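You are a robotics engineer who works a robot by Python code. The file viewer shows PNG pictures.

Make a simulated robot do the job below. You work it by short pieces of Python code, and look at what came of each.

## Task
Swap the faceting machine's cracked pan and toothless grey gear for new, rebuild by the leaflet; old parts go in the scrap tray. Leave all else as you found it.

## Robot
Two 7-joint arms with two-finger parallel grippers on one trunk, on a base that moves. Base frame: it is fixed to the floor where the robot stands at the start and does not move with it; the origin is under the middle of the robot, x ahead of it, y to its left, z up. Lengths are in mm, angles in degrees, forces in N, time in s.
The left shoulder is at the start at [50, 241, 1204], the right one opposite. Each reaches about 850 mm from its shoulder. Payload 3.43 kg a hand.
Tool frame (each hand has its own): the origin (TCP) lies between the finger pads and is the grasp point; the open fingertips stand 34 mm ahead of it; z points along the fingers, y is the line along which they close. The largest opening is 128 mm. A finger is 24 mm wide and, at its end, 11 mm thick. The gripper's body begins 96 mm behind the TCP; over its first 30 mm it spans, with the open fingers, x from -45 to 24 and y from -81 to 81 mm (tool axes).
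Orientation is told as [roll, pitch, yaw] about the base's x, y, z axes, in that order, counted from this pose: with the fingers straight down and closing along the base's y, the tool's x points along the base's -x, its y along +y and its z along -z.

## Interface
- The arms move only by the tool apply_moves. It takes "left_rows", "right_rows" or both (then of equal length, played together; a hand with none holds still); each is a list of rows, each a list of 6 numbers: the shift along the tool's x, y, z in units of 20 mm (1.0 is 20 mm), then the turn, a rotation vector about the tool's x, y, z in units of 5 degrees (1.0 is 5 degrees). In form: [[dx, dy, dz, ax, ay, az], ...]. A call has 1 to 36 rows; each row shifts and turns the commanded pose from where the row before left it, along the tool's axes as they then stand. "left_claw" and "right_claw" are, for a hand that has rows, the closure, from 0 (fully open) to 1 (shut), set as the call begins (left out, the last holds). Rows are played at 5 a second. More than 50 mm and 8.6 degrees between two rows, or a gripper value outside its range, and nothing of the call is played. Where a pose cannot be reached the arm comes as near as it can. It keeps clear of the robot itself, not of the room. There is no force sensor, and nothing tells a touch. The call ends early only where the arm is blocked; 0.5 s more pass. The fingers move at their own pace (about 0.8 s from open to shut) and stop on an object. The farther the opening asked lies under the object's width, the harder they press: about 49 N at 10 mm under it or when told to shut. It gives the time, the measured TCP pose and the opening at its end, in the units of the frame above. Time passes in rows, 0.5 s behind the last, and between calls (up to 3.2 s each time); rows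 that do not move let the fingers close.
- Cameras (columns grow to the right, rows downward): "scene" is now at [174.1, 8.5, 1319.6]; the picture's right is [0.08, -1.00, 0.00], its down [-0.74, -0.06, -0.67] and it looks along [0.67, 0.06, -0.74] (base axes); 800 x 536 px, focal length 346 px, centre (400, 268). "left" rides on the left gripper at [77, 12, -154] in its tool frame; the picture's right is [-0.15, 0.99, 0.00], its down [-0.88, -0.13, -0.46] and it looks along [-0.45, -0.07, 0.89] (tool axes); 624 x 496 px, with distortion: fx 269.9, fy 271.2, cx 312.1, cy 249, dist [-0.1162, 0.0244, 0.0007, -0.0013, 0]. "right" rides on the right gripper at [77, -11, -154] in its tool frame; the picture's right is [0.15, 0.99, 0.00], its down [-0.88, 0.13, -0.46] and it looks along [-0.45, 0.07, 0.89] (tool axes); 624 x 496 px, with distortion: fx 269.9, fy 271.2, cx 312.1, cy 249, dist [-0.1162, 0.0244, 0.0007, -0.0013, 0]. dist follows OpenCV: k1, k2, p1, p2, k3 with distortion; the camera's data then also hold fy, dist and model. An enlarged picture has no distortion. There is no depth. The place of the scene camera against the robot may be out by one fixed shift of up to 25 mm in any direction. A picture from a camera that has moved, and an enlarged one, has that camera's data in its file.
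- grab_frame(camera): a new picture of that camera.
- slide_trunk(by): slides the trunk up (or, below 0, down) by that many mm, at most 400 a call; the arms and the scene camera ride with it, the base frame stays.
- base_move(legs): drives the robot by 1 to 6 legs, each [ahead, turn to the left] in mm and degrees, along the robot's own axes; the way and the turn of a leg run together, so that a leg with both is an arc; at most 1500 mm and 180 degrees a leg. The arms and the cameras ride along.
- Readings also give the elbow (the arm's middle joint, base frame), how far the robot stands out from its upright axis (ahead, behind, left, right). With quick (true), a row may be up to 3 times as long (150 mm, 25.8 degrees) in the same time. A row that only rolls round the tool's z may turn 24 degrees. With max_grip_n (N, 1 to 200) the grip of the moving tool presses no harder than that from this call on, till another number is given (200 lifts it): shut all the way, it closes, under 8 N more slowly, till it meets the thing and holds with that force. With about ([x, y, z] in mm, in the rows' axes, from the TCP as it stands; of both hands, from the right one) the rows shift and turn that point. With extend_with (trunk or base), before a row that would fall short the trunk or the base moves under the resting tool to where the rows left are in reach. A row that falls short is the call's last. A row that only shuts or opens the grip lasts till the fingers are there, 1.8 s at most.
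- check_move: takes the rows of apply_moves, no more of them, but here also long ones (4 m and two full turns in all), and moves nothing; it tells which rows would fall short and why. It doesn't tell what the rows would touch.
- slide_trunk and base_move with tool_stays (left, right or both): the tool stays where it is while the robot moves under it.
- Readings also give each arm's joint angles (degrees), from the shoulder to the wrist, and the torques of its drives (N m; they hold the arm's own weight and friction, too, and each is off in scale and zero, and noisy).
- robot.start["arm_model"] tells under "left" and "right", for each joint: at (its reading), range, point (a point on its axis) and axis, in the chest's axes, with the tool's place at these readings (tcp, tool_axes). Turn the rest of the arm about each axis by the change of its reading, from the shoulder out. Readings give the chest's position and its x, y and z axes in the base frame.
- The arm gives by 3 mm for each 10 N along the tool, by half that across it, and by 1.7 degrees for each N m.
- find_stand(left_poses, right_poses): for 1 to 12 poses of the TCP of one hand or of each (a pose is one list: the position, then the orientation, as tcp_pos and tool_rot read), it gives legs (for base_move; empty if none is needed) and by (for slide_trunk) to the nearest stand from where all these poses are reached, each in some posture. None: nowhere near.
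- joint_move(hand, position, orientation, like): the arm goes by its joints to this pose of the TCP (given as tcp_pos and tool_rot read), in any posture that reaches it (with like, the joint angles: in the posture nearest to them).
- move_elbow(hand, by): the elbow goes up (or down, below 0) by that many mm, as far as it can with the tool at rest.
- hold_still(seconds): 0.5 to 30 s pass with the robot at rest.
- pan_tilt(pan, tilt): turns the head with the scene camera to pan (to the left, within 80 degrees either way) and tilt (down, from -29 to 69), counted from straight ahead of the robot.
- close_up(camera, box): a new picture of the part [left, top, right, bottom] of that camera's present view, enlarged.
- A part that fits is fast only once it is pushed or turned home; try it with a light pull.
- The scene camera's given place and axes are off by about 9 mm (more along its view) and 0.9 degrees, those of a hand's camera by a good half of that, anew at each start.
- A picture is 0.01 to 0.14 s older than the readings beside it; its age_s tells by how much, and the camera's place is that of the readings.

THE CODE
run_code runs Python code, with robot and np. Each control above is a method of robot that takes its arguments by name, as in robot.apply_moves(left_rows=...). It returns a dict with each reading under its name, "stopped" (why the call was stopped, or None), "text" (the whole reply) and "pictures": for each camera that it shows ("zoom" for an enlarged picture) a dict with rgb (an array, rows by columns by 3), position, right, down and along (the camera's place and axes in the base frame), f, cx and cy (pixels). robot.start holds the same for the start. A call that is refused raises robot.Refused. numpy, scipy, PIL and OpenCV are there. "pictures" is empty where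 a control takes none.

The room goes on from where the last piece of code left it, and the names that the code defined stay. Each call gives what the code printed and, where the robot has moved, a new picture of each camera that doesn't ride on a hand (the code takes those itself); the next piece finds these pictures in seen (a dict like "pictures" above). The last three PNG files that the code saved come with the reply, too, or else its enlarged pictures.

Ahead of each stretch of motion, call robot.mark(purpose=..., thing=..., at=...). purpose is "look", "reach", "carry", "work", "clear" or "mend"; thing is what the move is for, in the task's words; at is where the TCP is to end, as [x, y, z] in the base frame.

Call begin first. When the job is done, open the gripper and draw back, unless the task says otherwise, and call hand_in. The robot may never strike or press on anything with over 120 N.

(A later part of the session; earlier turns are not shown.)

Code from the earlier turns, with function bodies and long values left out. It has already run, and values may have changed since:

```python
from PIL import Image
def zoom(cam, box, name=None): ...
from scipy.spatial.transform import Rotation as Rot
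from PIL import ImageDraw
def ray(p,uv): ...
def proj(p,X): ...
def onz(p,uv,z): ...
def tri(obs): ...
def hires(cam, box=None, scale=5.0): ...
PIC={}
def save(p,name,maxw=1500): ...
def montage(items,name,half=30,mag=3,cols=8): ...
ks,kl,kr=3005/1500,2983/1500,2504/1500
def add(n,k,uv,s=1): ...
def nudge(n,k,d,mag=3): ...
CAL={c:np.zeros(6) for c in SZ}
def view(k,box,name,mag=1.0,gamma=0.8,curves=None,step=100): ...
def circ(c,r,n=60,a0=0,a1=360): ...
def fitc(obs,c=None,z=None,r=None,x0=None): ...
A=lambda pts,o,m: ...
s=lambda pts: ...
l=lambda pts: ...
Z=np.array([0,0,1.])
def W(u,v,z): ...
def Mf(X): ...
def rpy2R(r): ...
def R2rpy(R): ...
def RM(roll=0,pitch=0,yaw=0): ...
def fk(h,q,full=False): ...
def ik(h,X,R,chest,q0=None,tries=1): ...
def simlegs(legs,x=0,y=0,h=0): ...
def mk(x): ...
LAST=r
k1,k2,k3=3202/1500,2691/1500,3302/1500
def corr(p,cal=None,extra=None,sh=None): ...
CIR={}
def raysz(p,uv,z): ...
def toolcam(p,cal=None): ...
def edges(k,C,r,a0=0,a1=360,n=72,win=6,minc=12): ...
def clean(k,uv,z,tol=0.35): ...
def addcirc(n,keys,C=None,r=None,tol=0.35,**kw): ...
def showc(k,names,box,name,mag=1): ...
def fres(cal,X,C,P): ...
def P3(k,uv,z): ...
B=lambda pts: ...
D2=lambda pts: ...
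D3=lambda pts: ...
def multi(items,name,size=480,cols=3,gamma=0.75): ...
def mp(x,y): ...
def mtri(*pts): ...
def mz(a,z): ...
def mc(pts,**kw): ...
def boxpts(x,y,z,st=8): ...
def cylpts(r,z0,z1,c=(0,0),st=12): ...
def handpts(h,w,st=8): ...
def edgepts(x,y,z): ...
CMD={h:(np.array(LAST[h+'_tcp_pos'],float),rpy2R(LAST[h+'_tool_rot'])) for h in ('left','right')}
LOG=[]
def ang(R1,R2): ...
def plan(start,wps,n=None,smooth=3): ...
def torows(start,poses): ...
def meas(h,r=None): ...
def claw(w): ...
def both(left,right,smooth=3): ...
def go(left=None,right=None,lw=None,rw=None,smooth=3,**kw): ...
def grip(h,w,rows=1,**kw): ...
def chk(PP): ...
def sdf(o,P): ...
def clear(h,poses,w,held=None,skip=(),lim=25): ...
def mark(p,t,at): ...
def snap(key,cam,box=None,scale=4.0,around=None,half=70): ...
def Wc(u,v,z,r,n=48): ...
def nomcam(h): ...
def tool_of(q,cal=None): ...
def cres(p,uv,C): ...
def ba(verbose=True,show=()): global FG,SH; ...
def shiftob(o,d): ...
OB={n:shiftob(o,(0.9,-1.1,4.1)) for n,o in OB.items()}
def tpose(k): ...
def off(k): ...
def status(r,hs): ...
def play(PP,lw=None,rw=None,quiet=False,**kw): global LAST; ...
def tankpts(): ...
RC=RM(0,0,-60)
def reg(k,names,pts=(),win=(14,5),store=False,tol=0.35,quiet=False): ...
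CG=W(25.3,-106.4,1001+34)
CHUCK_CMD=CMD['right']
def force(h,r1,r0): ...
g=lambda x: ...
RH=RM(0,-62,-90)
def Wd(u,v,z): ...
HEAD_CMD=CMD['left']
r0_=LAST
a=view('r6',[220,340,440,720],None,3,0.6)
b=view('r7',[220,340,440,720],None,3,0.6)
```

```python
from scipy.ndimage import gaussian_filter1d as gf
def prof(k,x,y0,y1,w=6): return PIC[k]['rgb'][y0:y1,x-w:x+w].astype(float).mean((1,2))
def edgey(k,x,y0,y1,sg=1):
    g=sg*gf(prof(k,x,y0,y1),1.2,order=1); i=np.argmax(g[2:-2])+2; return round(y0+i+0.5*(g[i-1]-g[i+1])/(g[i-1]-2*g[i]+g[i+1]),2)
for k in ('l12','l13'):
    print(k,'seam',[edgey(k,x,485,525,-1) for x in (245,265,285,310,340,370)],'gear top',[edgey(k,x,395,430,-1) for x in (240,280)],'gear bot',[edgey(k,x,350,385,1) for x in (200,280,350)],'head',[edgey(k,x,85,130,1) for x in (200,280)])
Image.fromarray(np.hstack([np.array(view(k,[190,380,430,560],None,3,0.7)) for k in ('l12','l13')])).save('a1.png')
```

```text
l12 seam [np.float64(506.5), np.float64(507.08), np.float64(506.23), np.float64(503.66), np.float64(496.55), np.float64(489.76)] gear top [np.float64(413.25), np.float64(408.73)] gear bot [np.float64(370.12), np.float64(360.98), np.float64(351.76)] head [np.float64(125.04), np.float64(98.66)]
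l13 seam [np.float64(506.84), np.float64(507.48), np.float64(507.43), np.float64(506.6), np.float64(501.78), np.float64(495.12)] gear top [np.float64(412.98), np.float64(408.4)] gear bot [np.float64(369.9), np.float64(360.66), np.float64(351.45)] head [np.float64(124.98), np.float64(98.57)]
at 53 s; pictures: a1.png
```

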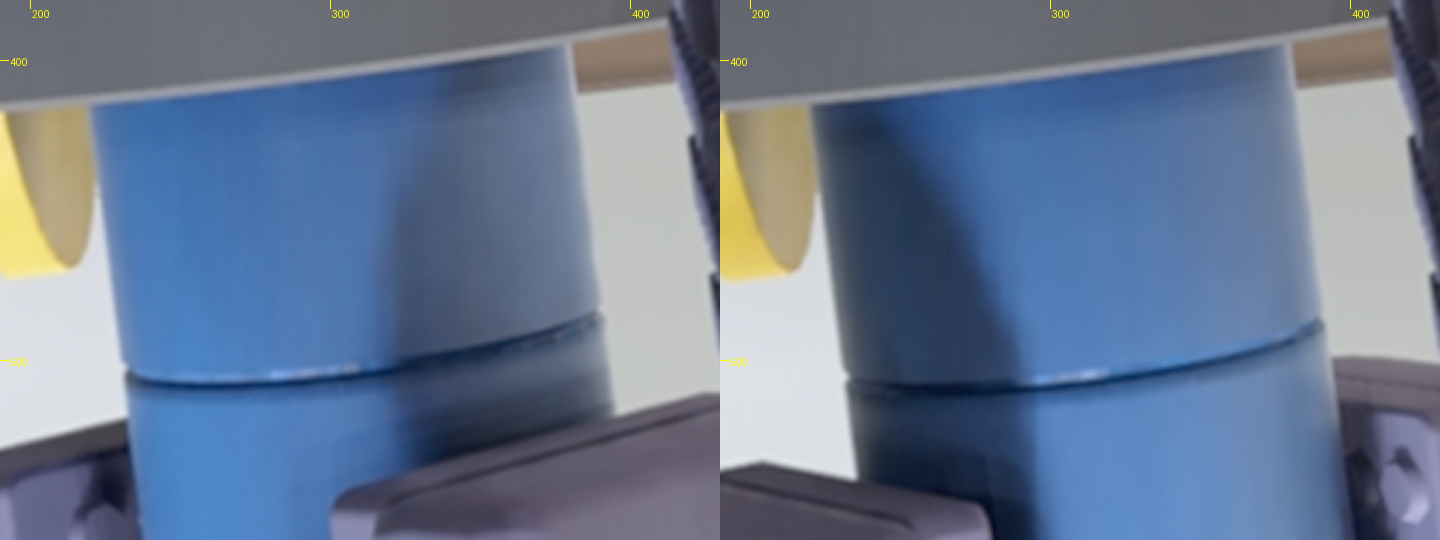

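```python
def intool(k,z,r,x0=(0,0),win=(12,5),a0=0,a1=360,tol=0.2,fixr=False,show=None):
    """circle square to the tool's z, at tool height z: centre in the tool frame"""
    q=toolcam(PIC[k]); q=dict(q); q['cam']='none'; q['key']='_t'; CAL.setdefault('none',np.zeros(6)); PIC['_t']=q
    c=np.array([x0[0],x0[1],z],float)
    for w in win:
        e=clean('_t',edges('_t',c,r,a0,a1,win=w),z,tol); c,rr,er=fitc([('_t',e)],z=z,r=r if fixr else None)
    if show:
        uv=proj(q,circ(c,rr)); b=np.r_[uv.min(0)-40,uv.max(0)+40].astype(int); m=600/max(b[2]-b[0],b[3]-b[1]); im=view('_t',b,None,m,0.6,[circ(c,rr)]); d=ImageDraw.Draw(im)
        for a in (e-b[:2])*m: d.ellipse([a[0]-1.5,a[1]-1.5,a[0]+1.5,a[1]+1.5],fill=(255,0,255))
        im.save(show)
    return c,rr,er,len(e)
for k in ('r4','r6','r7'): print(k,intool(k,-11,8.9,(-1.8,0)))
ECC=1.8
Cc=CHUCK_CMD[0]+Wd(-0.8,1.0,0)-ECC*RC[:,0]
def screw(h,C,ecc,y0,y1,dz=0,step=8.3):
    n=int(np.ceil(abs(y1-y0)/step)); out=[]
    for i in range(1,n+1):
        R=RM(0,0,y0+(y1-y0)*i/n); out.append((C+ecc*R[:,0]+dz*i/n*Z,R))
    return out
PP={'right':screw('right',Cc+6*Z,ECC,60,232,0.6)}; chk(PP)
play(PP); status(LAST,['left']); print(force('right',LAST,r0_),force('left',LAST,r0_))
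snap('l14','left',[270,200,375,300],6)
Image.fromarray(np.hstack([np.array(view(k,[190,340,430,590],None,2.5,0.7)) for k in ('l13','l14')])).save('a1.png')
```

```text
r4 (array([ -0.4,  -0.3, -11. ]), 8.68, 0.1, 41)
r6 (array([  0.1,  -0.5, -11. ]), 8.81, 0.08, 43)
r7 (array([ -0.3,  -0.4, -11. ]), 8.83, 0.07, 48)
21 rows: every row is in reach
right at [  27.3 -105.9 1037.6] off [-0.6 -1.2 -5.5] rot [0.08, -0.06, 0.0] w 20.4 q [96, 23, -85, 100, 97, -96, -154] tq [16.2, -0.2, 11.8, -1.1, 0.6, 0.6, 0.2] t 57.1 
left at [ 24.6 -70.7 967.7] off [-2.1 -1.6  5.3] rot [-1.1, 0.05, -0.49] w 32.5 q [47, 40, -59, 106, 102, -49, -49] tq [11.5, 2.7, 3.0, 0.2, -0.9, 0.4, 0.1] t 57.1 
[  1.   -3.5 -12.8] [-1.4  2.5  7.1]
at 57 s; pictures: scene, a1.png
```

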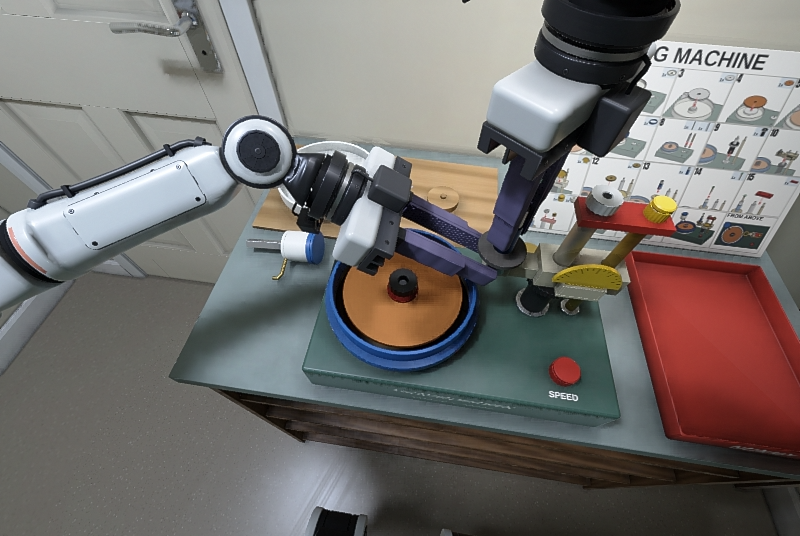

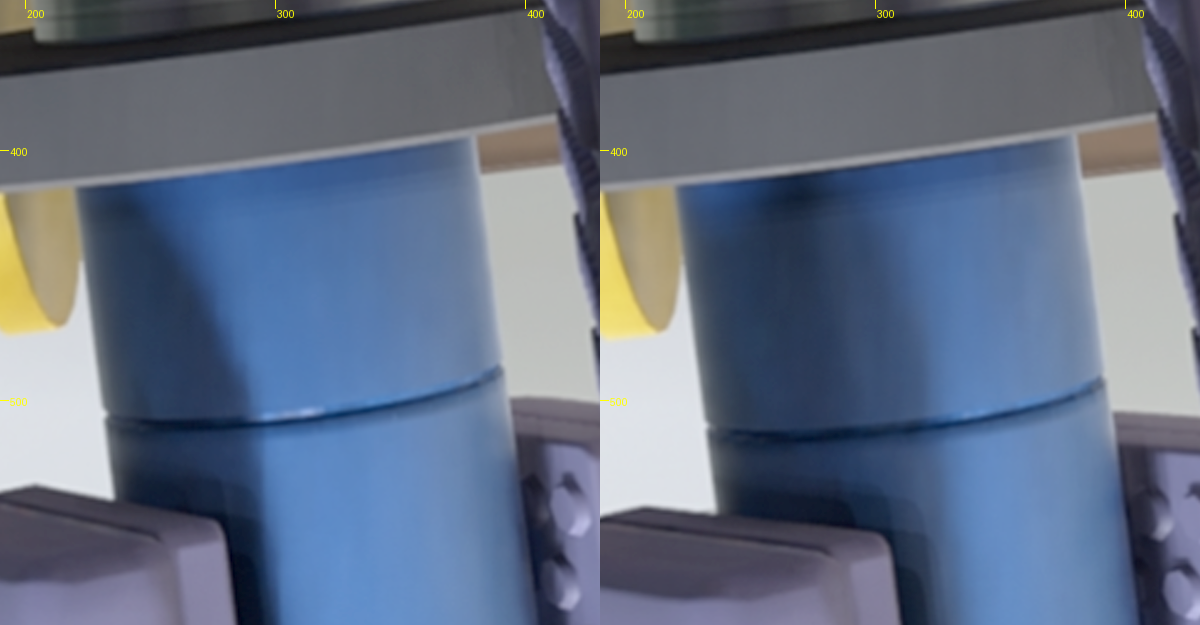

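```python
def roll(h,deg,step=23.0):
    """pure roll about the tool's z; deg>0 is anticlockwise seen from above"""
    p,R=CMD[h]; n=int(np.ceil(abs(deg)/step))+1; wts=np.ones(n); wts[0]=wts[-1]=0.5; a=np.cumsum(wts)/wts.sum()*deg
    return [(p,R@Rot.from_euler('z',-x,degrees=True).as_matrix()) for x in a]
def seam():
    q=snap('lt','left',[270,200,375,300],6); pr=q['rgb'][440:600,275:285].astype(float).mean((1,2)); d=gf(pr,6)-gf(pr,1); i=int(np.argmax(d[10:-5]))+10
    return 440+i
CX=W(26.8,-106.0,1036.5); ZR=1.0   # ZR: rise so far
s0_=seam(); print('seam',s0_)
mark('work','chuck with dop',CX+ZR*Z)
go(left=[(HEAD_CMD[0]-1*Z,RH,3)],right=[(CX+ZR*Z,CMD['right'][1],4)],smooth=1)
def stroke_out(h,C,zr,deg=315,wopen=34,pull=2.5,pitch=1.25):
    grip(h,wopen,quiet=True)
    P=roll(h,-deg); P=P+[(C+zr*Z,P[-1][1])]; play({h:P},quiet=True)
    grip(h,0,quiet=True)
    p,R=CMD[h]; q=p+(pull+pitch*deg/360/2)*Z; CMD0=CMD[h]; CMD[h]=(q,R); P=[(q,R)]+roll(h,deg); CMD[h]=CMD0
    play({h:P}); return zr+pitch*deg/360
ZR=stroke_out('right',CX,ZR); print('seam',seam(), force('right',LAST,r0_))
view('lt',[150,300,470,600],'a1.png',2,0.7)
```

```text
seam 515
left at [ 24.5 -70.8 967.7] off [-2.2 -1.6  1.3] rot [-0.6, 0.0, -0.6] w 32.5 q [47, 40, -59, 107, 102, -50, -48] tq [13.5, 1.9, 5.3, 1.9, 0.1, 1.1, 0.2] t 57.7 
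right at [  27.2 -105.8 1037.4] off [ 0.4  0.2 -0.1] rot [0.1, -0.2, 0.1] w 20.4 q [96, 23, -85, 100, 97, -96, -154] tq [11.3, -1.0, 6.5, -0.6, 0.6, 0.3, 0.1] t 57.7 
right at [  26.9 -104.8 1037.5] off [ 0.1  1.2 -3. ] rot [0.24, -0.18, 0.1] w 20.1 q [96, 23, -84, 100, 97, -96, -154] tq [13.2, 0.1, 8.4, -0.4, 0.7, -0.4, 0.1] t 66.4 
seam 549 [ 3.1 -0.3 -5.2]
at 66 s; pictures: scene, a1.png
```

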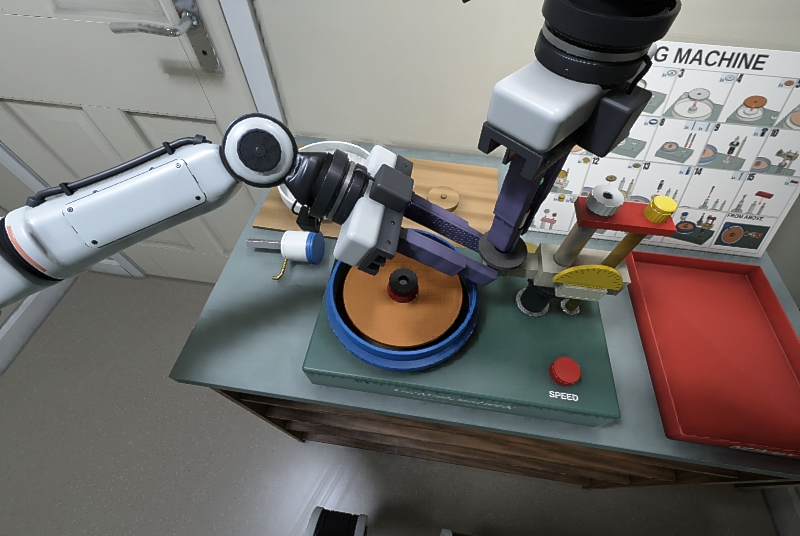

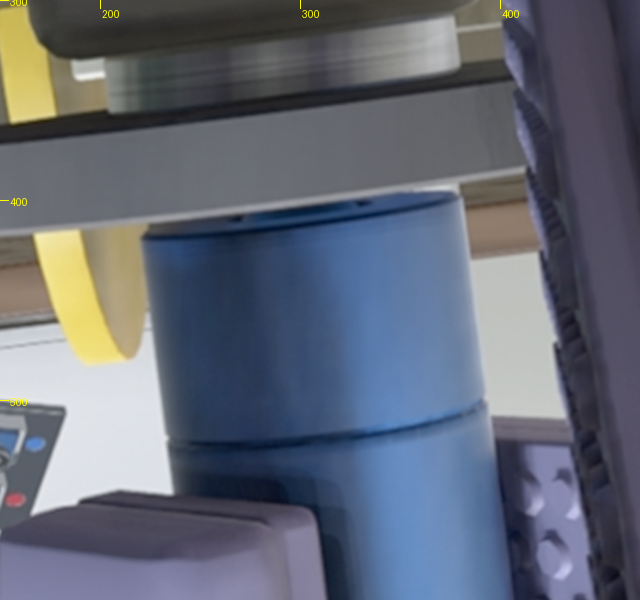

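```python
ims=[]
for i in range(2):
    ZR=stroke_out('right',CX,ZR); o=(meas('right')[0]-CMD['right'][0])[2]; F=force('right',LAST,r0_); print('rise',ZR,'lag',o,F)
    snap('lt','left',[270,200,375,300],6); ims.append(np.array(view('lt',[150,300,470,600],None,1.5,0.7)))
    if o>-1.6 and F[2]>-3: break
Image.fromarray(np.hstack(ims)).save('a1.png')
```

```text
chest [195.3, 294.3, 1199.9]
right at [  28.  -105.2 1037.4] off [ 1.2  0.8 -4.2] rot [-0.08, 0.06, 0.2] w 20.4 q [97, 23, -85, 100, 98, -97, -154] tq [13.6, -0.6, 9.1, 0.4, 0.9, 0.3, 0.1] t 75.1 
rise 3.1875 lag -4.240624999999909 [ 4.4 -2.2 -6.6]
chest [194.6, 293.8, 1201.4]
chest [194.7, 294.6, 1205.6]
right at [  27.1 -104.8 1039.6] off [ 0.3  1.2 -3.1] rot [0.14, 0.02, 0.2] w 20.5 q [96, 23, -84, 100, 97, -97, -154] tq [13.2, 0.3, 8.4, -0.1, 0.5, -0.2, 0.1] t 83.6 
rise 4.28125 lag -3.134375000000091 [ 3.  -0.1 -5.2]
at 84 s; pictures: scene, a1.png
```

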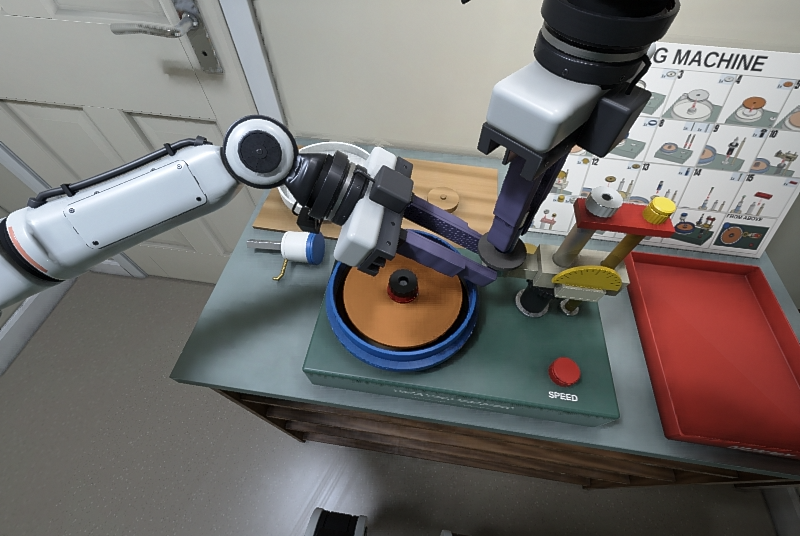

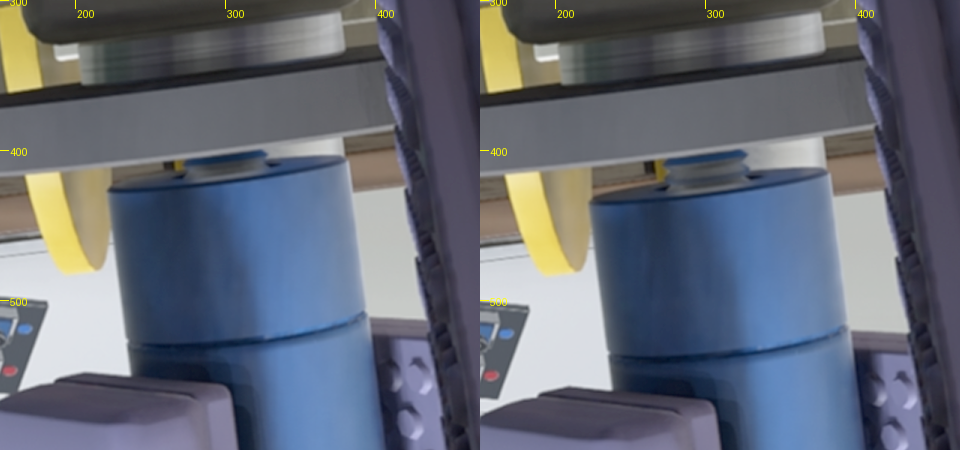

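```python
ims=[]
for i in range(3):
    ZR=stroke_out('right',CX,ZR); o=(meas('right')[0]-CMD['right'][0])[2]; F=force('right',LAST,r0_); print('rise',ZR,'lag',o,F)
    snap('lt','left',[270,200,375,300],6); ims.append(np.array(view('lt',[150,300,470,600],None,1.5,0.7)))
    if o>-2.0 or F[2]>-3.3: break
Image.fromarray(np.hstack(ims)).save('a1.png')
```

```text
chest [194.4, 294.7, 1205.7]
chest [194.1, 294.1, 1206.6]
right at [  26.8 -104.7 1040.8] off [ 0.   1.3 -3. ] rot [0.36, -0.03, 0.2] w 20.6 q [95, 23, -84, 100, 97, -97, -154] tq [11.9, -0.2, 7.4, -0.5, 0.5, -0.2, 0.2] t 92.4 
rise 5.375 lag -3.0281250000000455 [ 2.  -1.3 -1.1]
at 92 s; pictures: scene, a1.png
```

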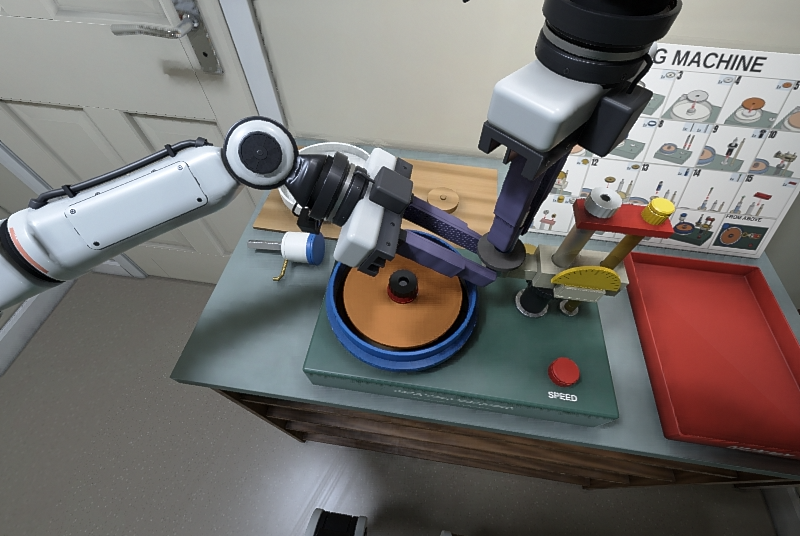

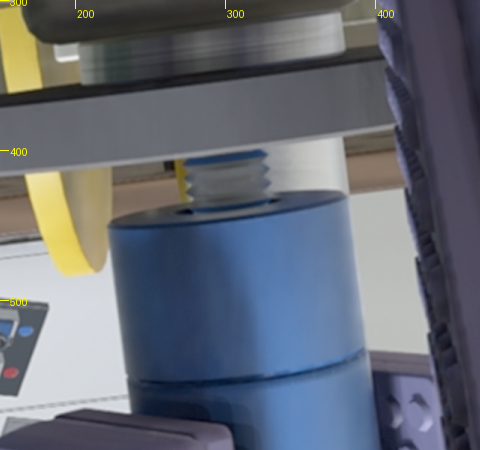

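```python
mark('carry','chuck with dop',CMD['right'][0]+9*Z)
go(right=[(CMD['right'][0]+9*Z,CMD['right'][1],3)],smooth=2); print(force('right',LAST,r0_))
snap('l15','left',[270,200,375,300],6); view('l15',[100,250,520,600],'a1.png',2,0.7)
snap('r8','right',[240,150,390,320],5); save(PIC['r8'],'a2.png',600)
```

```text
chest [194.0, 294.2, 1206.6]
right at [  26.2 -105.8 1051.5] off [-0.6  0.2 -1.3] rot [0.28, 0.03, -0.1] w 20.6 q [96, 23, -83, 100, 98, -98, -153] tq [13.0, 0.0, 7.3, -0.8, 0.1, -0.1, 0.2] t 93.6 
[ 0.8 -0.9 -2.4]
at 94 s; pictures: scene, a1.png, a2.png
```

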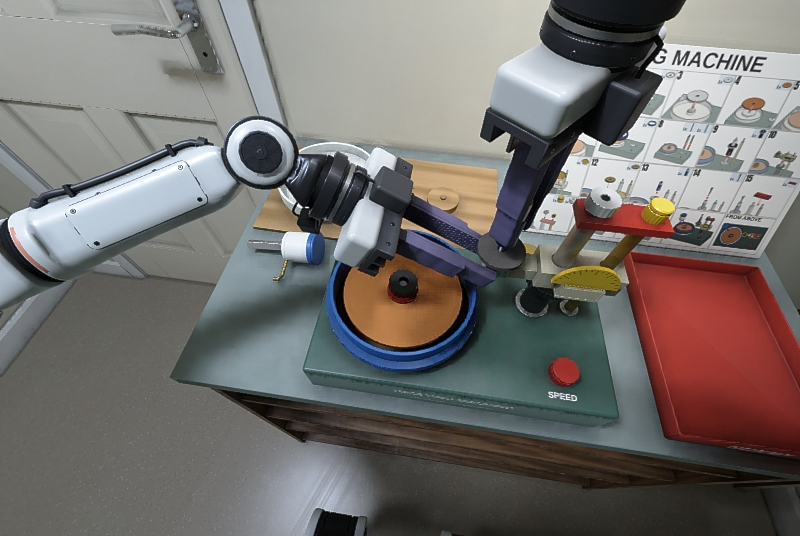

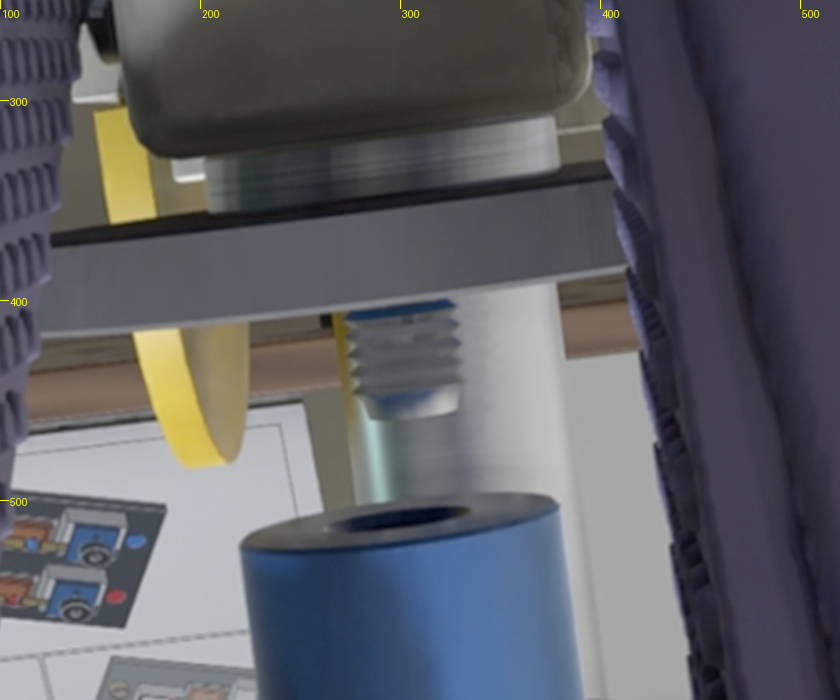

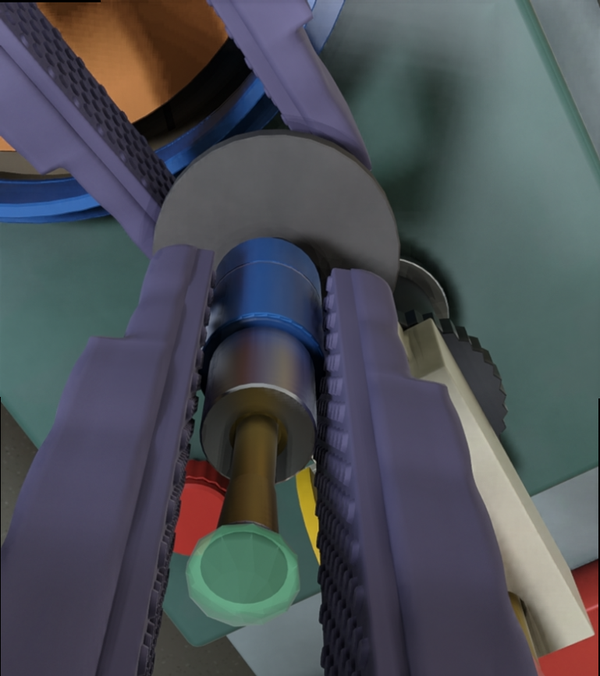

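```python
c,rr,er,n=intool('r8',-10,8.85,(0,0),fixr=False); print(c,rr,er,n)
c,rr,er,n=intool('r8',52,10.9,(0,0),a0=-60,a1=60,fixr=True,win=(8,4)); print(c,rr,er,n)
del OB['chuck']
CK=np.vstack([cylpts(11,-10,52,st=8),cylpts(7,-52,-10,st=8)])
CP=W(100,-318,799.6+52.2); RK=RM(0,0,90)
wr=[(W(30,-106,1068),RM(0,0,228),15),(W(95,-125,1075),RM(0,0,200),25,8),(W(105,-250,1060),RM(0,0,145),25,8),(W(100,-318,990),RM(0,0,105),25,8),(CP+45*Z,RK,25,8),(CP+8*Z,RK,14),(CP+1.0*Z,RK,3)]
PP=both(None,wr); chk(PP); clear('right',PP['right'],21,CK,skip=['table'])
```

```text
[ -1.6  -0.2 -10. ] 8.77 0.1 40
[-0.8 -0.  52. ] 10.9 0.05 72
28 rows: every row is in reach
right clearance [(18.9, 'fing', 'bar', 1), (20.5, 'held', 'ogear', 0), (21.6, 'fing', 'knobs', 2)]
at 94 s; pictures: scene
```

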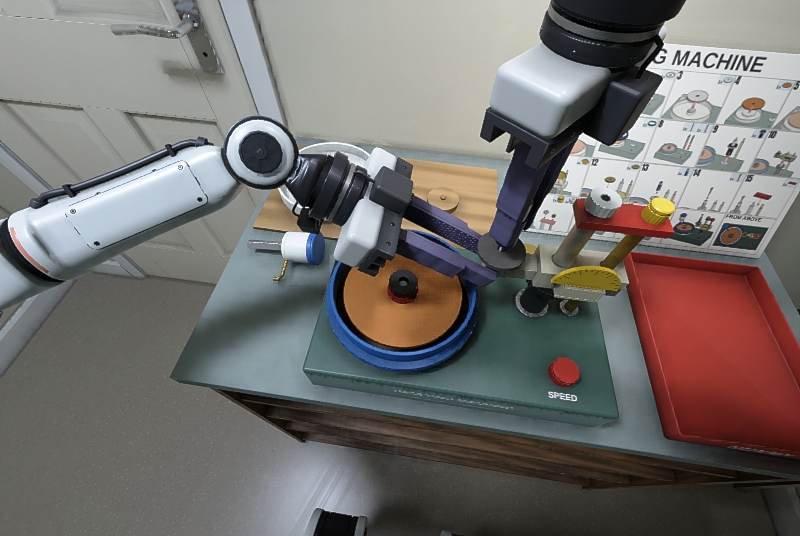

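```python
mark('carry','chuck with dop',CP)
play(PP); ra=LAST
go(right=[(CP-2.0*Z,RK,2)],smooth=1); print(force('right',LAST,ra))
snap('r9','right',[240,150,390,320],5); save(PIC['r9'],'a1.png',600)
```

```text
chest [194.3, 293.4, 1201.3]
right at [  99.  -317.   851.2] off [-1.   1.  -1.6] rot [-0.3, 0.2, 0.2] w 20.6 q [81, 47, -98, 90, 83, -76, -46] tq [11.9, 1.8, 6.7, -0.0, -0.0, 0.0, 0.1] t 99.4 
chest [193.9, 293.6, 1201.4]
right at [  99.  -317.3  851.2] off [-1.   0.7  1.4] rot [-0.2, 0.0, 0.0] w 20.6 q [81, 47, -98, 90, 83, -76, -46] tq [9.5, 0.5, 5.3, -0.1, -0.1, 0.3, 0.1] t 100.0 
[-1.5 -2.   6.8]
at 100 s; pictures: scene, a1.png
```

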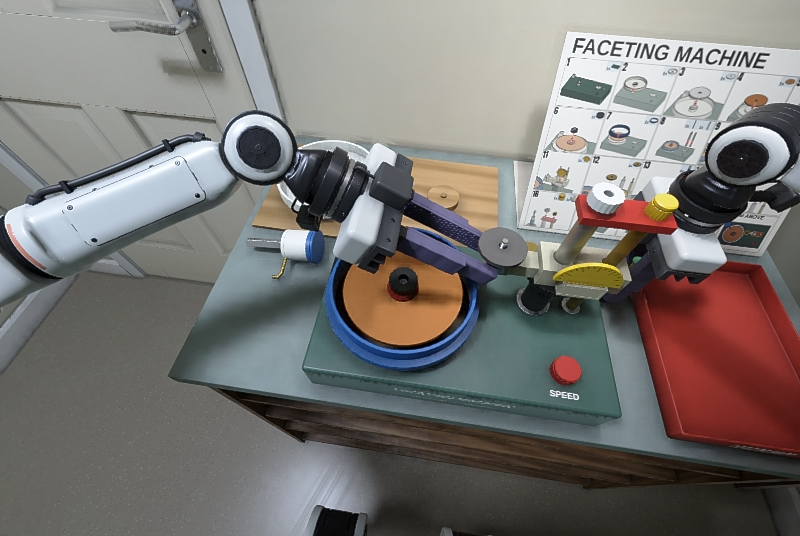

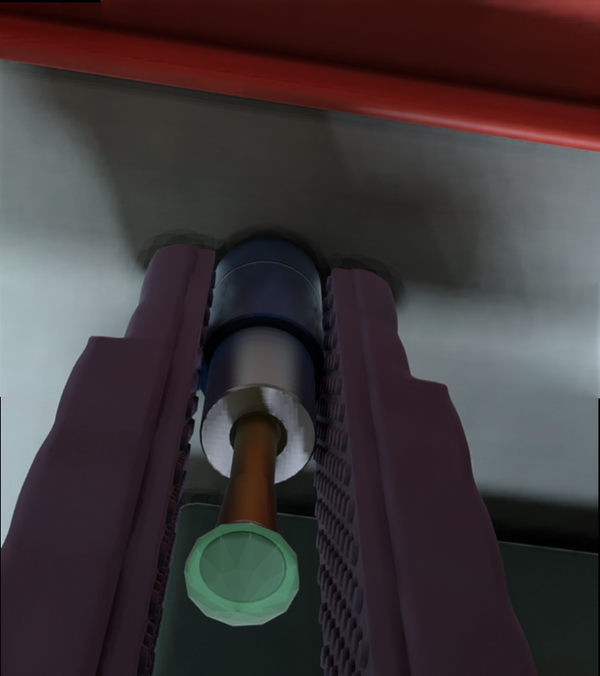

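```python
q=snap('s4','scene',[330,215,560,350],5); reg('s4',['lap','ringo','ringi']); 
e=edges('s4',CIR['ogear']['x'][:3],26.95,win=8); c,r_,er=fitc([('s4',clean('s4',e,984,0.25))],z=984); print('gear',Mf(c),r_,er)
mark('clear','chuck with dop',CP+130*Z)
go(right=[(CP+0.2*Z,RK,3)],smooth=1,quiet=True); CHUCK_PARK=CMD['right']
grip('right',40,quiet=True)
snap('r10','right',[240,150,390,320],5)
OB['chuck']=('c',(99,-317.2),11,(800,904))
GG=W(25.3,-106.4,975.5+34); dR=Wd(-0.3,0.6,-1.4)
wr=[(CP+110*Z,RK,25),(W(100,-270,1080),RK),(W(85,-140,1090),RK),(GG-dR+55*Z,RK),(GG-dR+25*Z,RK,15)]
PP=both(None,wr); clear('right',PP['right'],66,skip=['table'])
```

```text
s4 ext [-0.39, 0.14, -0.2, -0.0, 0.01, 0.0] {'lap': (48, 0.51), 'ringo': (41, 0.7), 'ringi': (43, 0.62)}
gear [  25.7 -106.7  984. ] 26.93 0.07
chest [194.2, 293.5, 1201.2]
chest [194.4, 293.4, 1201.2]
right clearance [(-0.8, 'fing', 'bar', 12), (-0.8, 'fing', 'knobs', 12), (3.2, 'fing', 'mast', 12), (17.7, 'fing', 'ogear', 18), (21.0, 'fing', 'chuck', 0)]
at 101 s; pictures: scene, 422_zoom.png, 423_zoom.png, 424_zoom.png
```

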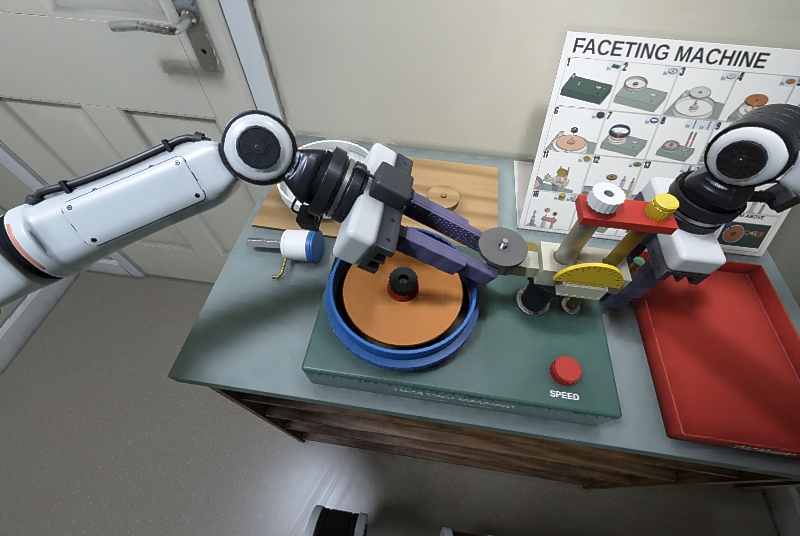

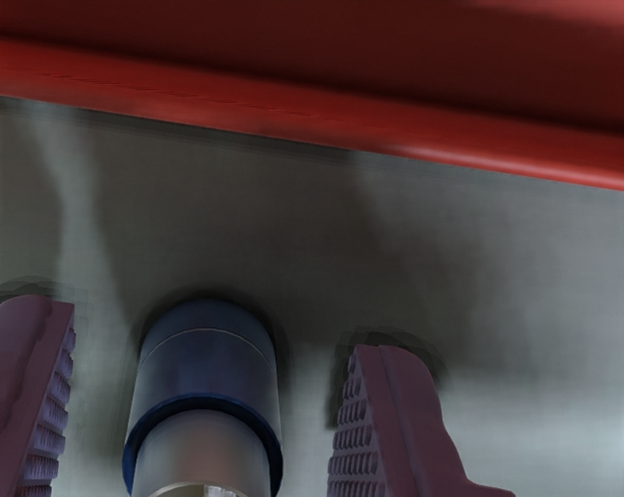

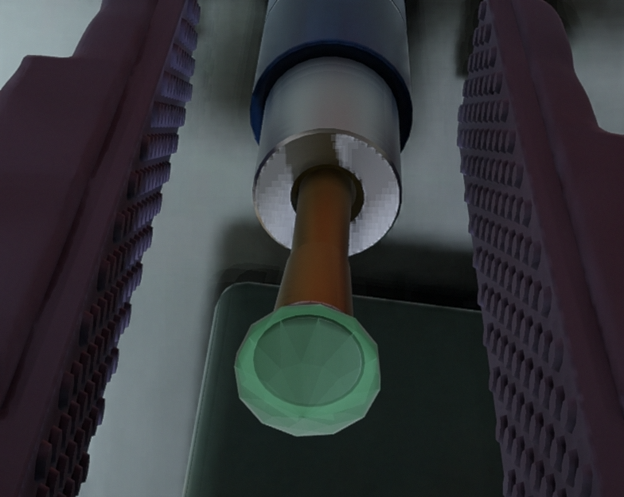

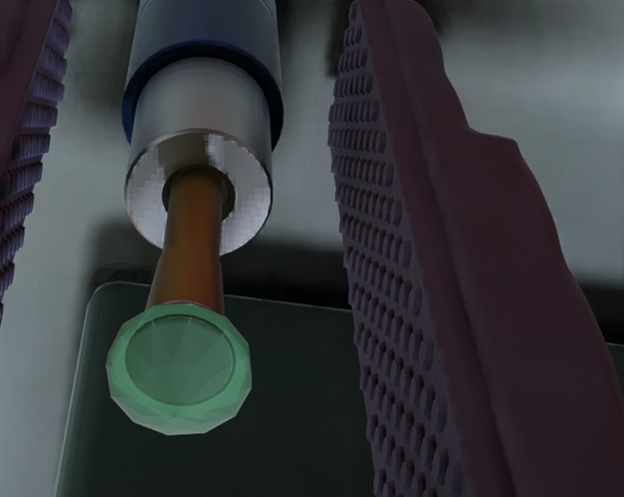

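```python
wr=[(CP+110*Z,RK,25),(W(112,-280,1075),RK),(W(105,-170,1125),RK),(W(55,-112,1115),RK),(GG-dR+60*Z,RK),(GG-dR+22*Z,RK,15)]
PP=both(None,wr); clear('right',PP['right'],66,skip=['table']); chk(PP)
mark('reach','toothless grey gear',GG)
play(PP,rw=66)
q=snap('r11','right',[200,100,430,300],5); save(q,'a1.png',800)
zt=meas('right')[0][2]; print(intool('r11',zt-984,26.95,(0,0)))
```

```text
right clearance [(11.7, 'fing', 'knobs', 13), (14.9, 'fing', 'ogear', 20), (21.0, 'fing', 'chuck', 0), (23.2, 'fing', 'bar', 10)]
21 rows: every row is in reach
chest [194.2, 294.5, 1202.3]
right at [  25.3 -104.9 1030.8] off [-0.3  2.1 -2.1] rot [0.0, 0.2, -0.1] w 66.2 q [99, 23, -89, 101, 99, -93, -12] tq [11.9, 0.6, 6.7, -1.5, -0.0, 0.0, 0.1] t 106.0 
(array([-0.3, -1.8, 46.8]), 26.7, 0.08, 56)
at 106 s; pictures: scene, a1.png
```

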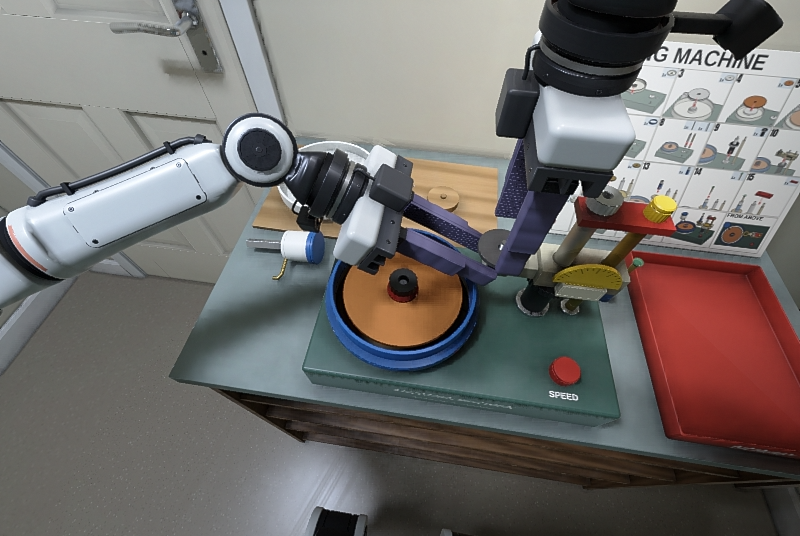

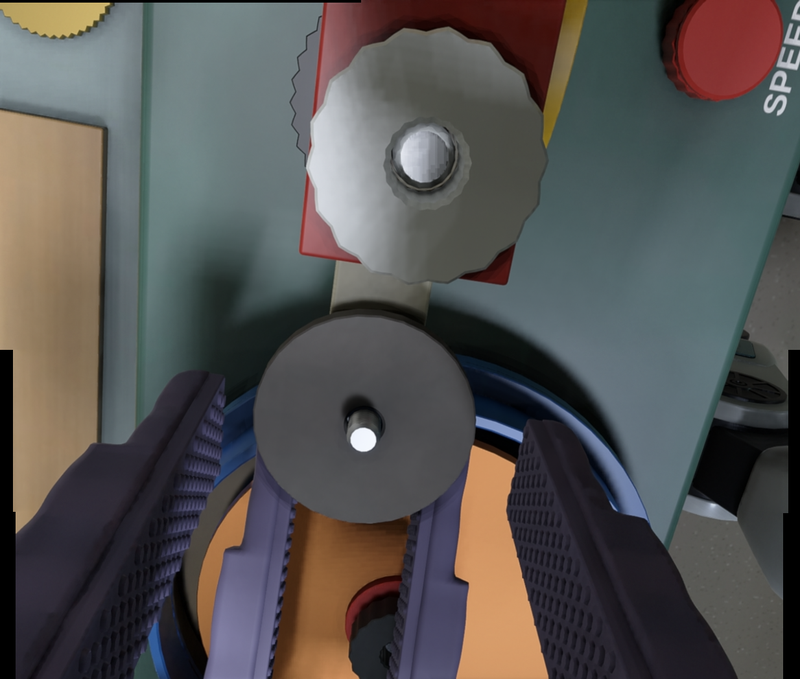

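```python
p,R=CMD['right']
go(right=[(p+R@[-0.6,-1.6,22.5],R,8)],smooth=2,quiet=True)
grip('right',0); GEAR_CMD=CMD['right']; ra=LAST
snap('r12','right',[240,150,390,290],5); print(intool('r12',25.5,26.95,(0,0)))
mark('carry','toothless grey gear',GG+8*Z)
go(right=[(GEAR_CMD[0]+6*Z,R,3)],smooth=2); print(force('right',LAST,ra))
snap('l16','left',[270,200,375,300],6); view('l16',[0,200,620,600],'a1.png',1.3,0.7)
```

```text
chest [194.3, 294.5, 1202.3]
chest [194.3, 294.5, 1202.3]
right at [  26.7 -105.5 1009.2] off [-0.5  0.9 -1.2] rot [0.0, 0.2, 0.0] w 52.7 q [97, 23, -90, 101, 96, -91, -12] tq [12.7, 1.0, 7.1, -0.8, 0.1, -0.1, 0.1] t 108.3 
(array([ 0. , -0.1, 25.5]), 26.77, 0.07, 57)
chest [194.3, 294.5, 1202.3]
right at [  27.4 -104.8 1014.3] off [ 0.2  1.6 -2.1] rot [0.0, 0.2, 0.0] w 52.7 q [97, 23, -90, 101, 97, -92, -12] tq [13.0, 1.0, 7.2, -0.6, 0.1, -0.1, 0.2] t 109.2 
[ 0.5  0.2 -0.9]
at 109 s; pictures: scene, a1.png
```

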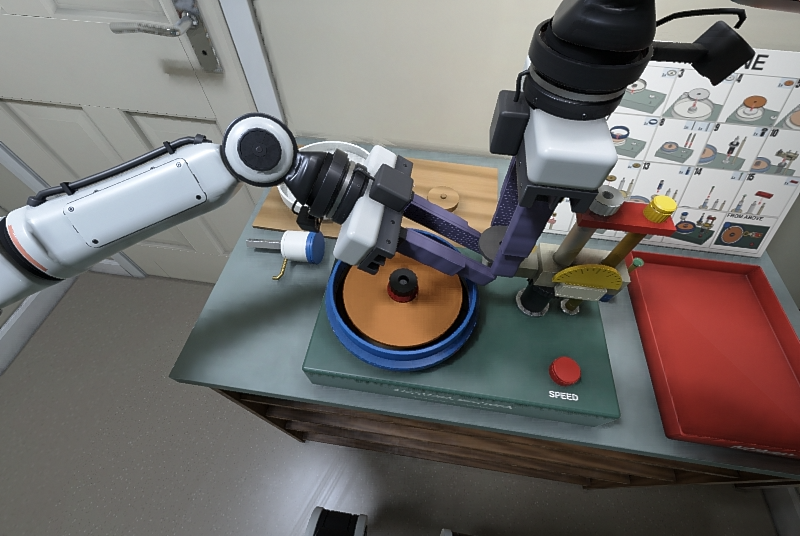

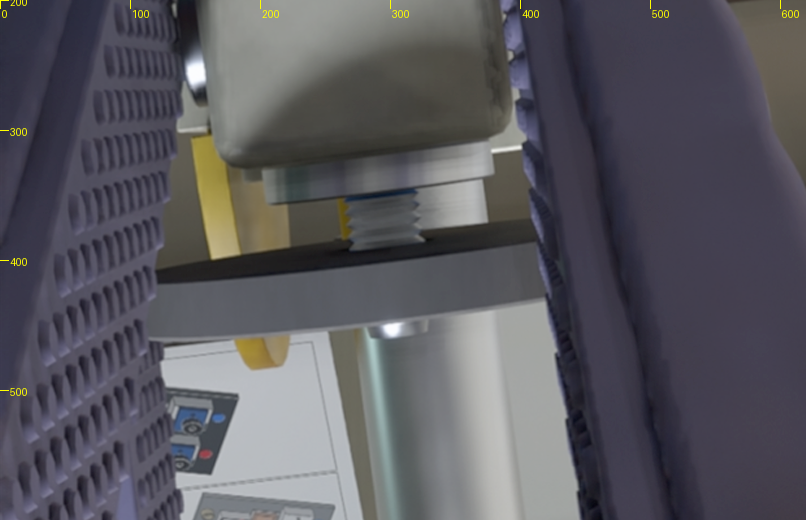

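```python
del OB['ogear']; OB['stud']=('c',(25.5,-106.6),10,(974,993)); OB['head']=('b',(9,42),(-150,-92.5),(948,975))
GK=cylpts(27,25.5,31.5,st=6)
GP=W(133,-464,803+34+1.5); R0m=RM(0,0,0)
wr=[(GEAR_CMD[0]+25*Z,RK,8),(W(55,-106,1075),RK,22),(W(105,-150,1110),RM(0,0,80)),(W(125,-320,1040),RM(0,0,40)),(W(133,-464,920),R0m),(GP+12*Z,R0m,20)]
RG=W(0,88.8,908.6+34); dL=Wd(-0.3,-1.2,1.0)
wl=[(HEAD_CMD[0]-1*Z,RH)]
PR=plan(CMD['right'],wr)
PL=[CMD['left']]*4+plan(CMD['left'],[(HEAD_CMD[0]-50*RH[:,2],RH,18),(W(10,50,1010),RM(0,-30,-50)),(RG-dL+45*Z,R0m)],len(PR)-4)
print(len(PL),len(PR)); PR+= [PR[-1]]*(len(PL)-len(PR))
PP={'left':PL,'right':PR}; clear('right',PR,54,GK,skip=['table']); clear('left',PL,46); chk(PP)
def handgap(PP,wl_,wr_):
    from scipy.spatial import cKDTree
    A_=np.vstack(list(handpts('left',wl_).values())); B_=np.vstack(list(handpts('right',wr_).values()))
    n=max(len(v) for v in PP.values())
    return [int(cKDTree(A_@a[1].T+a[0]).query(B_@b[1].T+b[0])[0].min()) for a,b in zip(PP.get('left',[CMD['left']]*n),PP.get('right',[CMD['right']]*n))]
print(handgap(PP,46,54))
```

```text
26 25
right clearance [(11.9, 'held', 'trayB', 23), (12.5, 'held', 'head', 0), (13.3, 'fing', 'head', 0), (14.7, 'fing', 'stud', 2), (14.7, 'held', 'carriage', 0), (15.3, 'held', 'stud', 1), (17.0, 'fing', 'bar', 6), (17.5, 'fing', 'knobs', 7), (18.4, 'held', 'bar', 5), (21.0, 'held', 'knobs', 5)]
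left clearance [(5.3, 'fing', 'head', 3), (16.4, 'fing', 'stud', 4), (19.2, 'fing', 'ring', 0), (24.8, 'cam', 'ring', 3)]
26 rows: every row is in reach
[16, 21, 28, 39, 54, 73, 93, 112, 135, 162, 192, 223, 253, 276, 298, 321, 338, 350, 365, 379, 387, 391, 394, 397, 399, 400]
at 109 s; pictures: scene
```

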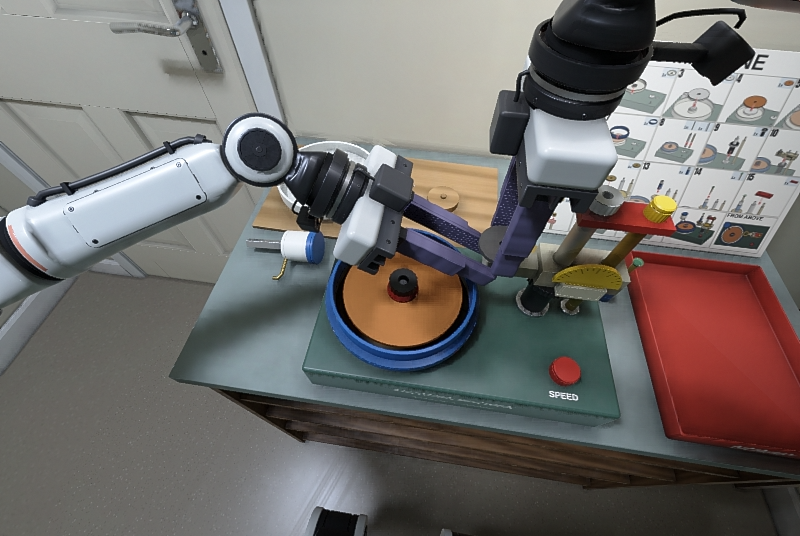

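```python
X,e=tri([(corr(PIC['s0']),np.array([1279,497])*ks),(corr(PIC['r1']),np.array([257,403])*k3),(corr(PIC['l0']),np.array([270,384])*kl)]); print('tray floor corner',Mf(X),e)
mark('carry','toothless grey gear',GP)
play(PP,lw=46)
snap('l17','left',[150,60,500,320],4); reg('l17',['lap','ringo','ringi']); dL=off('l17'); save(PIC['l17'],'a1.png',900)
```

```text
tray floor corner [ 173.3 -562.7  808. ] [1.4, 0.6, 0.9]
chest [195.7, 294.8, 1206.1]
left at [  0.8  90.2 986.8] off [0.5 0.2 0.2] rot [-0.0, 0.2, 0.1] w 46.4 q [80, 39, -75, 115, 87, -101, 75] tq [13.9, 0.3, 4.8, 0.2, 0.1, 0.1, 0.0] t 114.7 
right at [ 131.7 -463.8  848.9] off [-1.3  0.2 -1.6] rot [0.1, 0.3, -0.0] w 52.7 q [82, 54, -101, 70, 91, -73, 17] tq [12.5, 1.0, 6.5, -0.2, -0.0, -0.0, 0.2] t 114.7 
l17 ext [-1.33, -1.22, 0.41, -0.03, -0.01, -0.02] {'lap': (61, 0.23), 'ringo': (43, 0.49), 'ringi': (48, 0.22)}
l17 tool [ -0.5  88.8 987.7] minus cmd [-0.8 -1.2  1.1] rot [-0.04, 0.04, 0.06]
at 115 s; pictures: scene, a1.png
```

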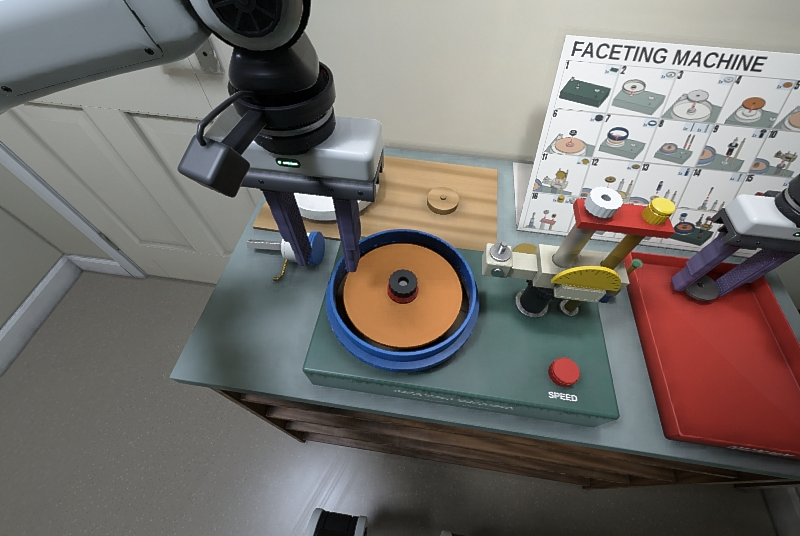

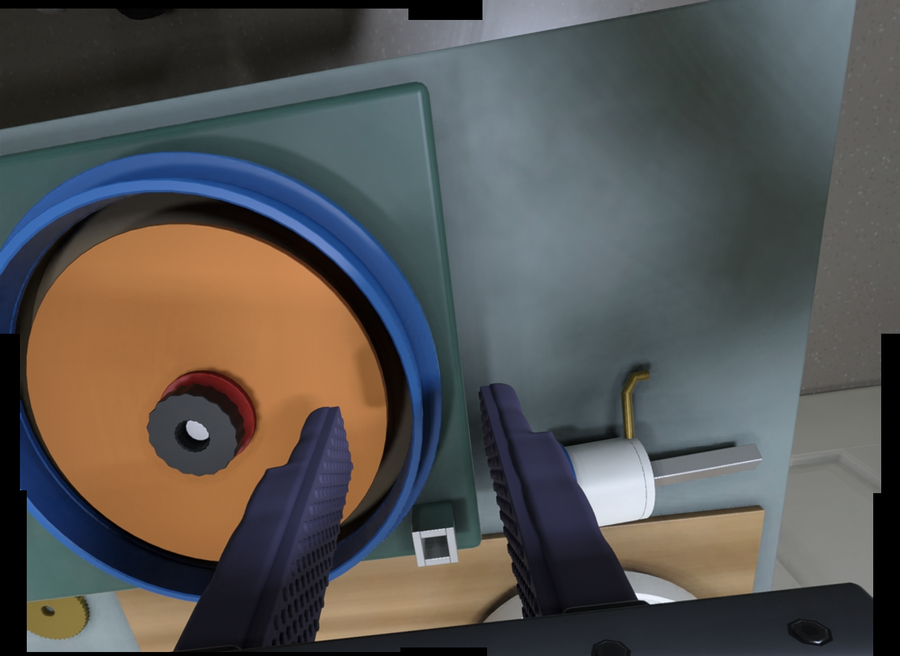

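```python
ra=LAST
go(right=[(CMD['right'][0]-10.5*Z,R0m,3)],smooth=2); print(force('right',LAST,ra))
mark('clear','toothless grey gear',GP+150*Z)
grip('right',66,quiet=True)
# right draws up and waits near the nut; left goes down over the ring's wall
wr=[(GP+60*Z,R0m,25),(W(-30,-400,1050),RM(0,0,10)),(W(-110,-270,1090),RM(0,0,30))]
wl=[(RG-dL+14*Z,R0m,12),(RG-dL,R0m,5)]
PP=both(wl,wr); clear('right',PP['right'],66,skip=['table'])
mark('reach','blue splash ring',RG)
play(PP,lw=16)
snap('l18','left',[150,60,500,320],4); reg('l18',['lap','ringo','ringi']); off('l18'); save(PIC['l18'],'a1.png',900)
```

```text
chest [195.6, 294.8, 1206.0]
right at [ 131.8 -463.4  837.8] off [-1.2  0.6 -2.2] rot [0.1, 0.3, -0.0] w 52.7 q [81, 53, -101, 70, 91, -72, 17] tq [12.6, 2.1, 6.2, -0.1, 0.0, 0.0, 0.2] t 115.9 
[ 1.4  0.9 -1.2]
chest [195.6, 294.8, 1205.9]
right clearance []
left at [  2.2  89.6 942.7] off [ 1.4 -0.4  1.2] rot [0.0, 0.2, -0.0] w 16.4 q [76, 39, -78, 115, 81, -97, 74] tq [13.5, 0.4, 4.7, 0.7, 0.0, 0.1, -0.0] t 120.4 
right at [-109.9 -268.2 1087.6] off [ 0.1  1.8 -2.4] rot [-0.01, 0.22, 0.2] w 66.6 q [112, 61, -84, 136, 116, -99, 48] tq [6.7, -1.5, 4.9, -2.8, 0.0, 0.0, 0.1] t 120.4 
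l18 ext [-1.16, -0.78, -0.42, -0.03, -0.01, -0.02] {'lap': (39, 0.72), 'ringo': (27, 1.03), 'ringi': (29, 0.28)}
l18 tool [  0.7  88.6 942.6] minus cmd [-0.1 -1.4  1.1] rot [-0.04, -0.01, -0.02]
at 120 s; pictures: scene, a1.png
```

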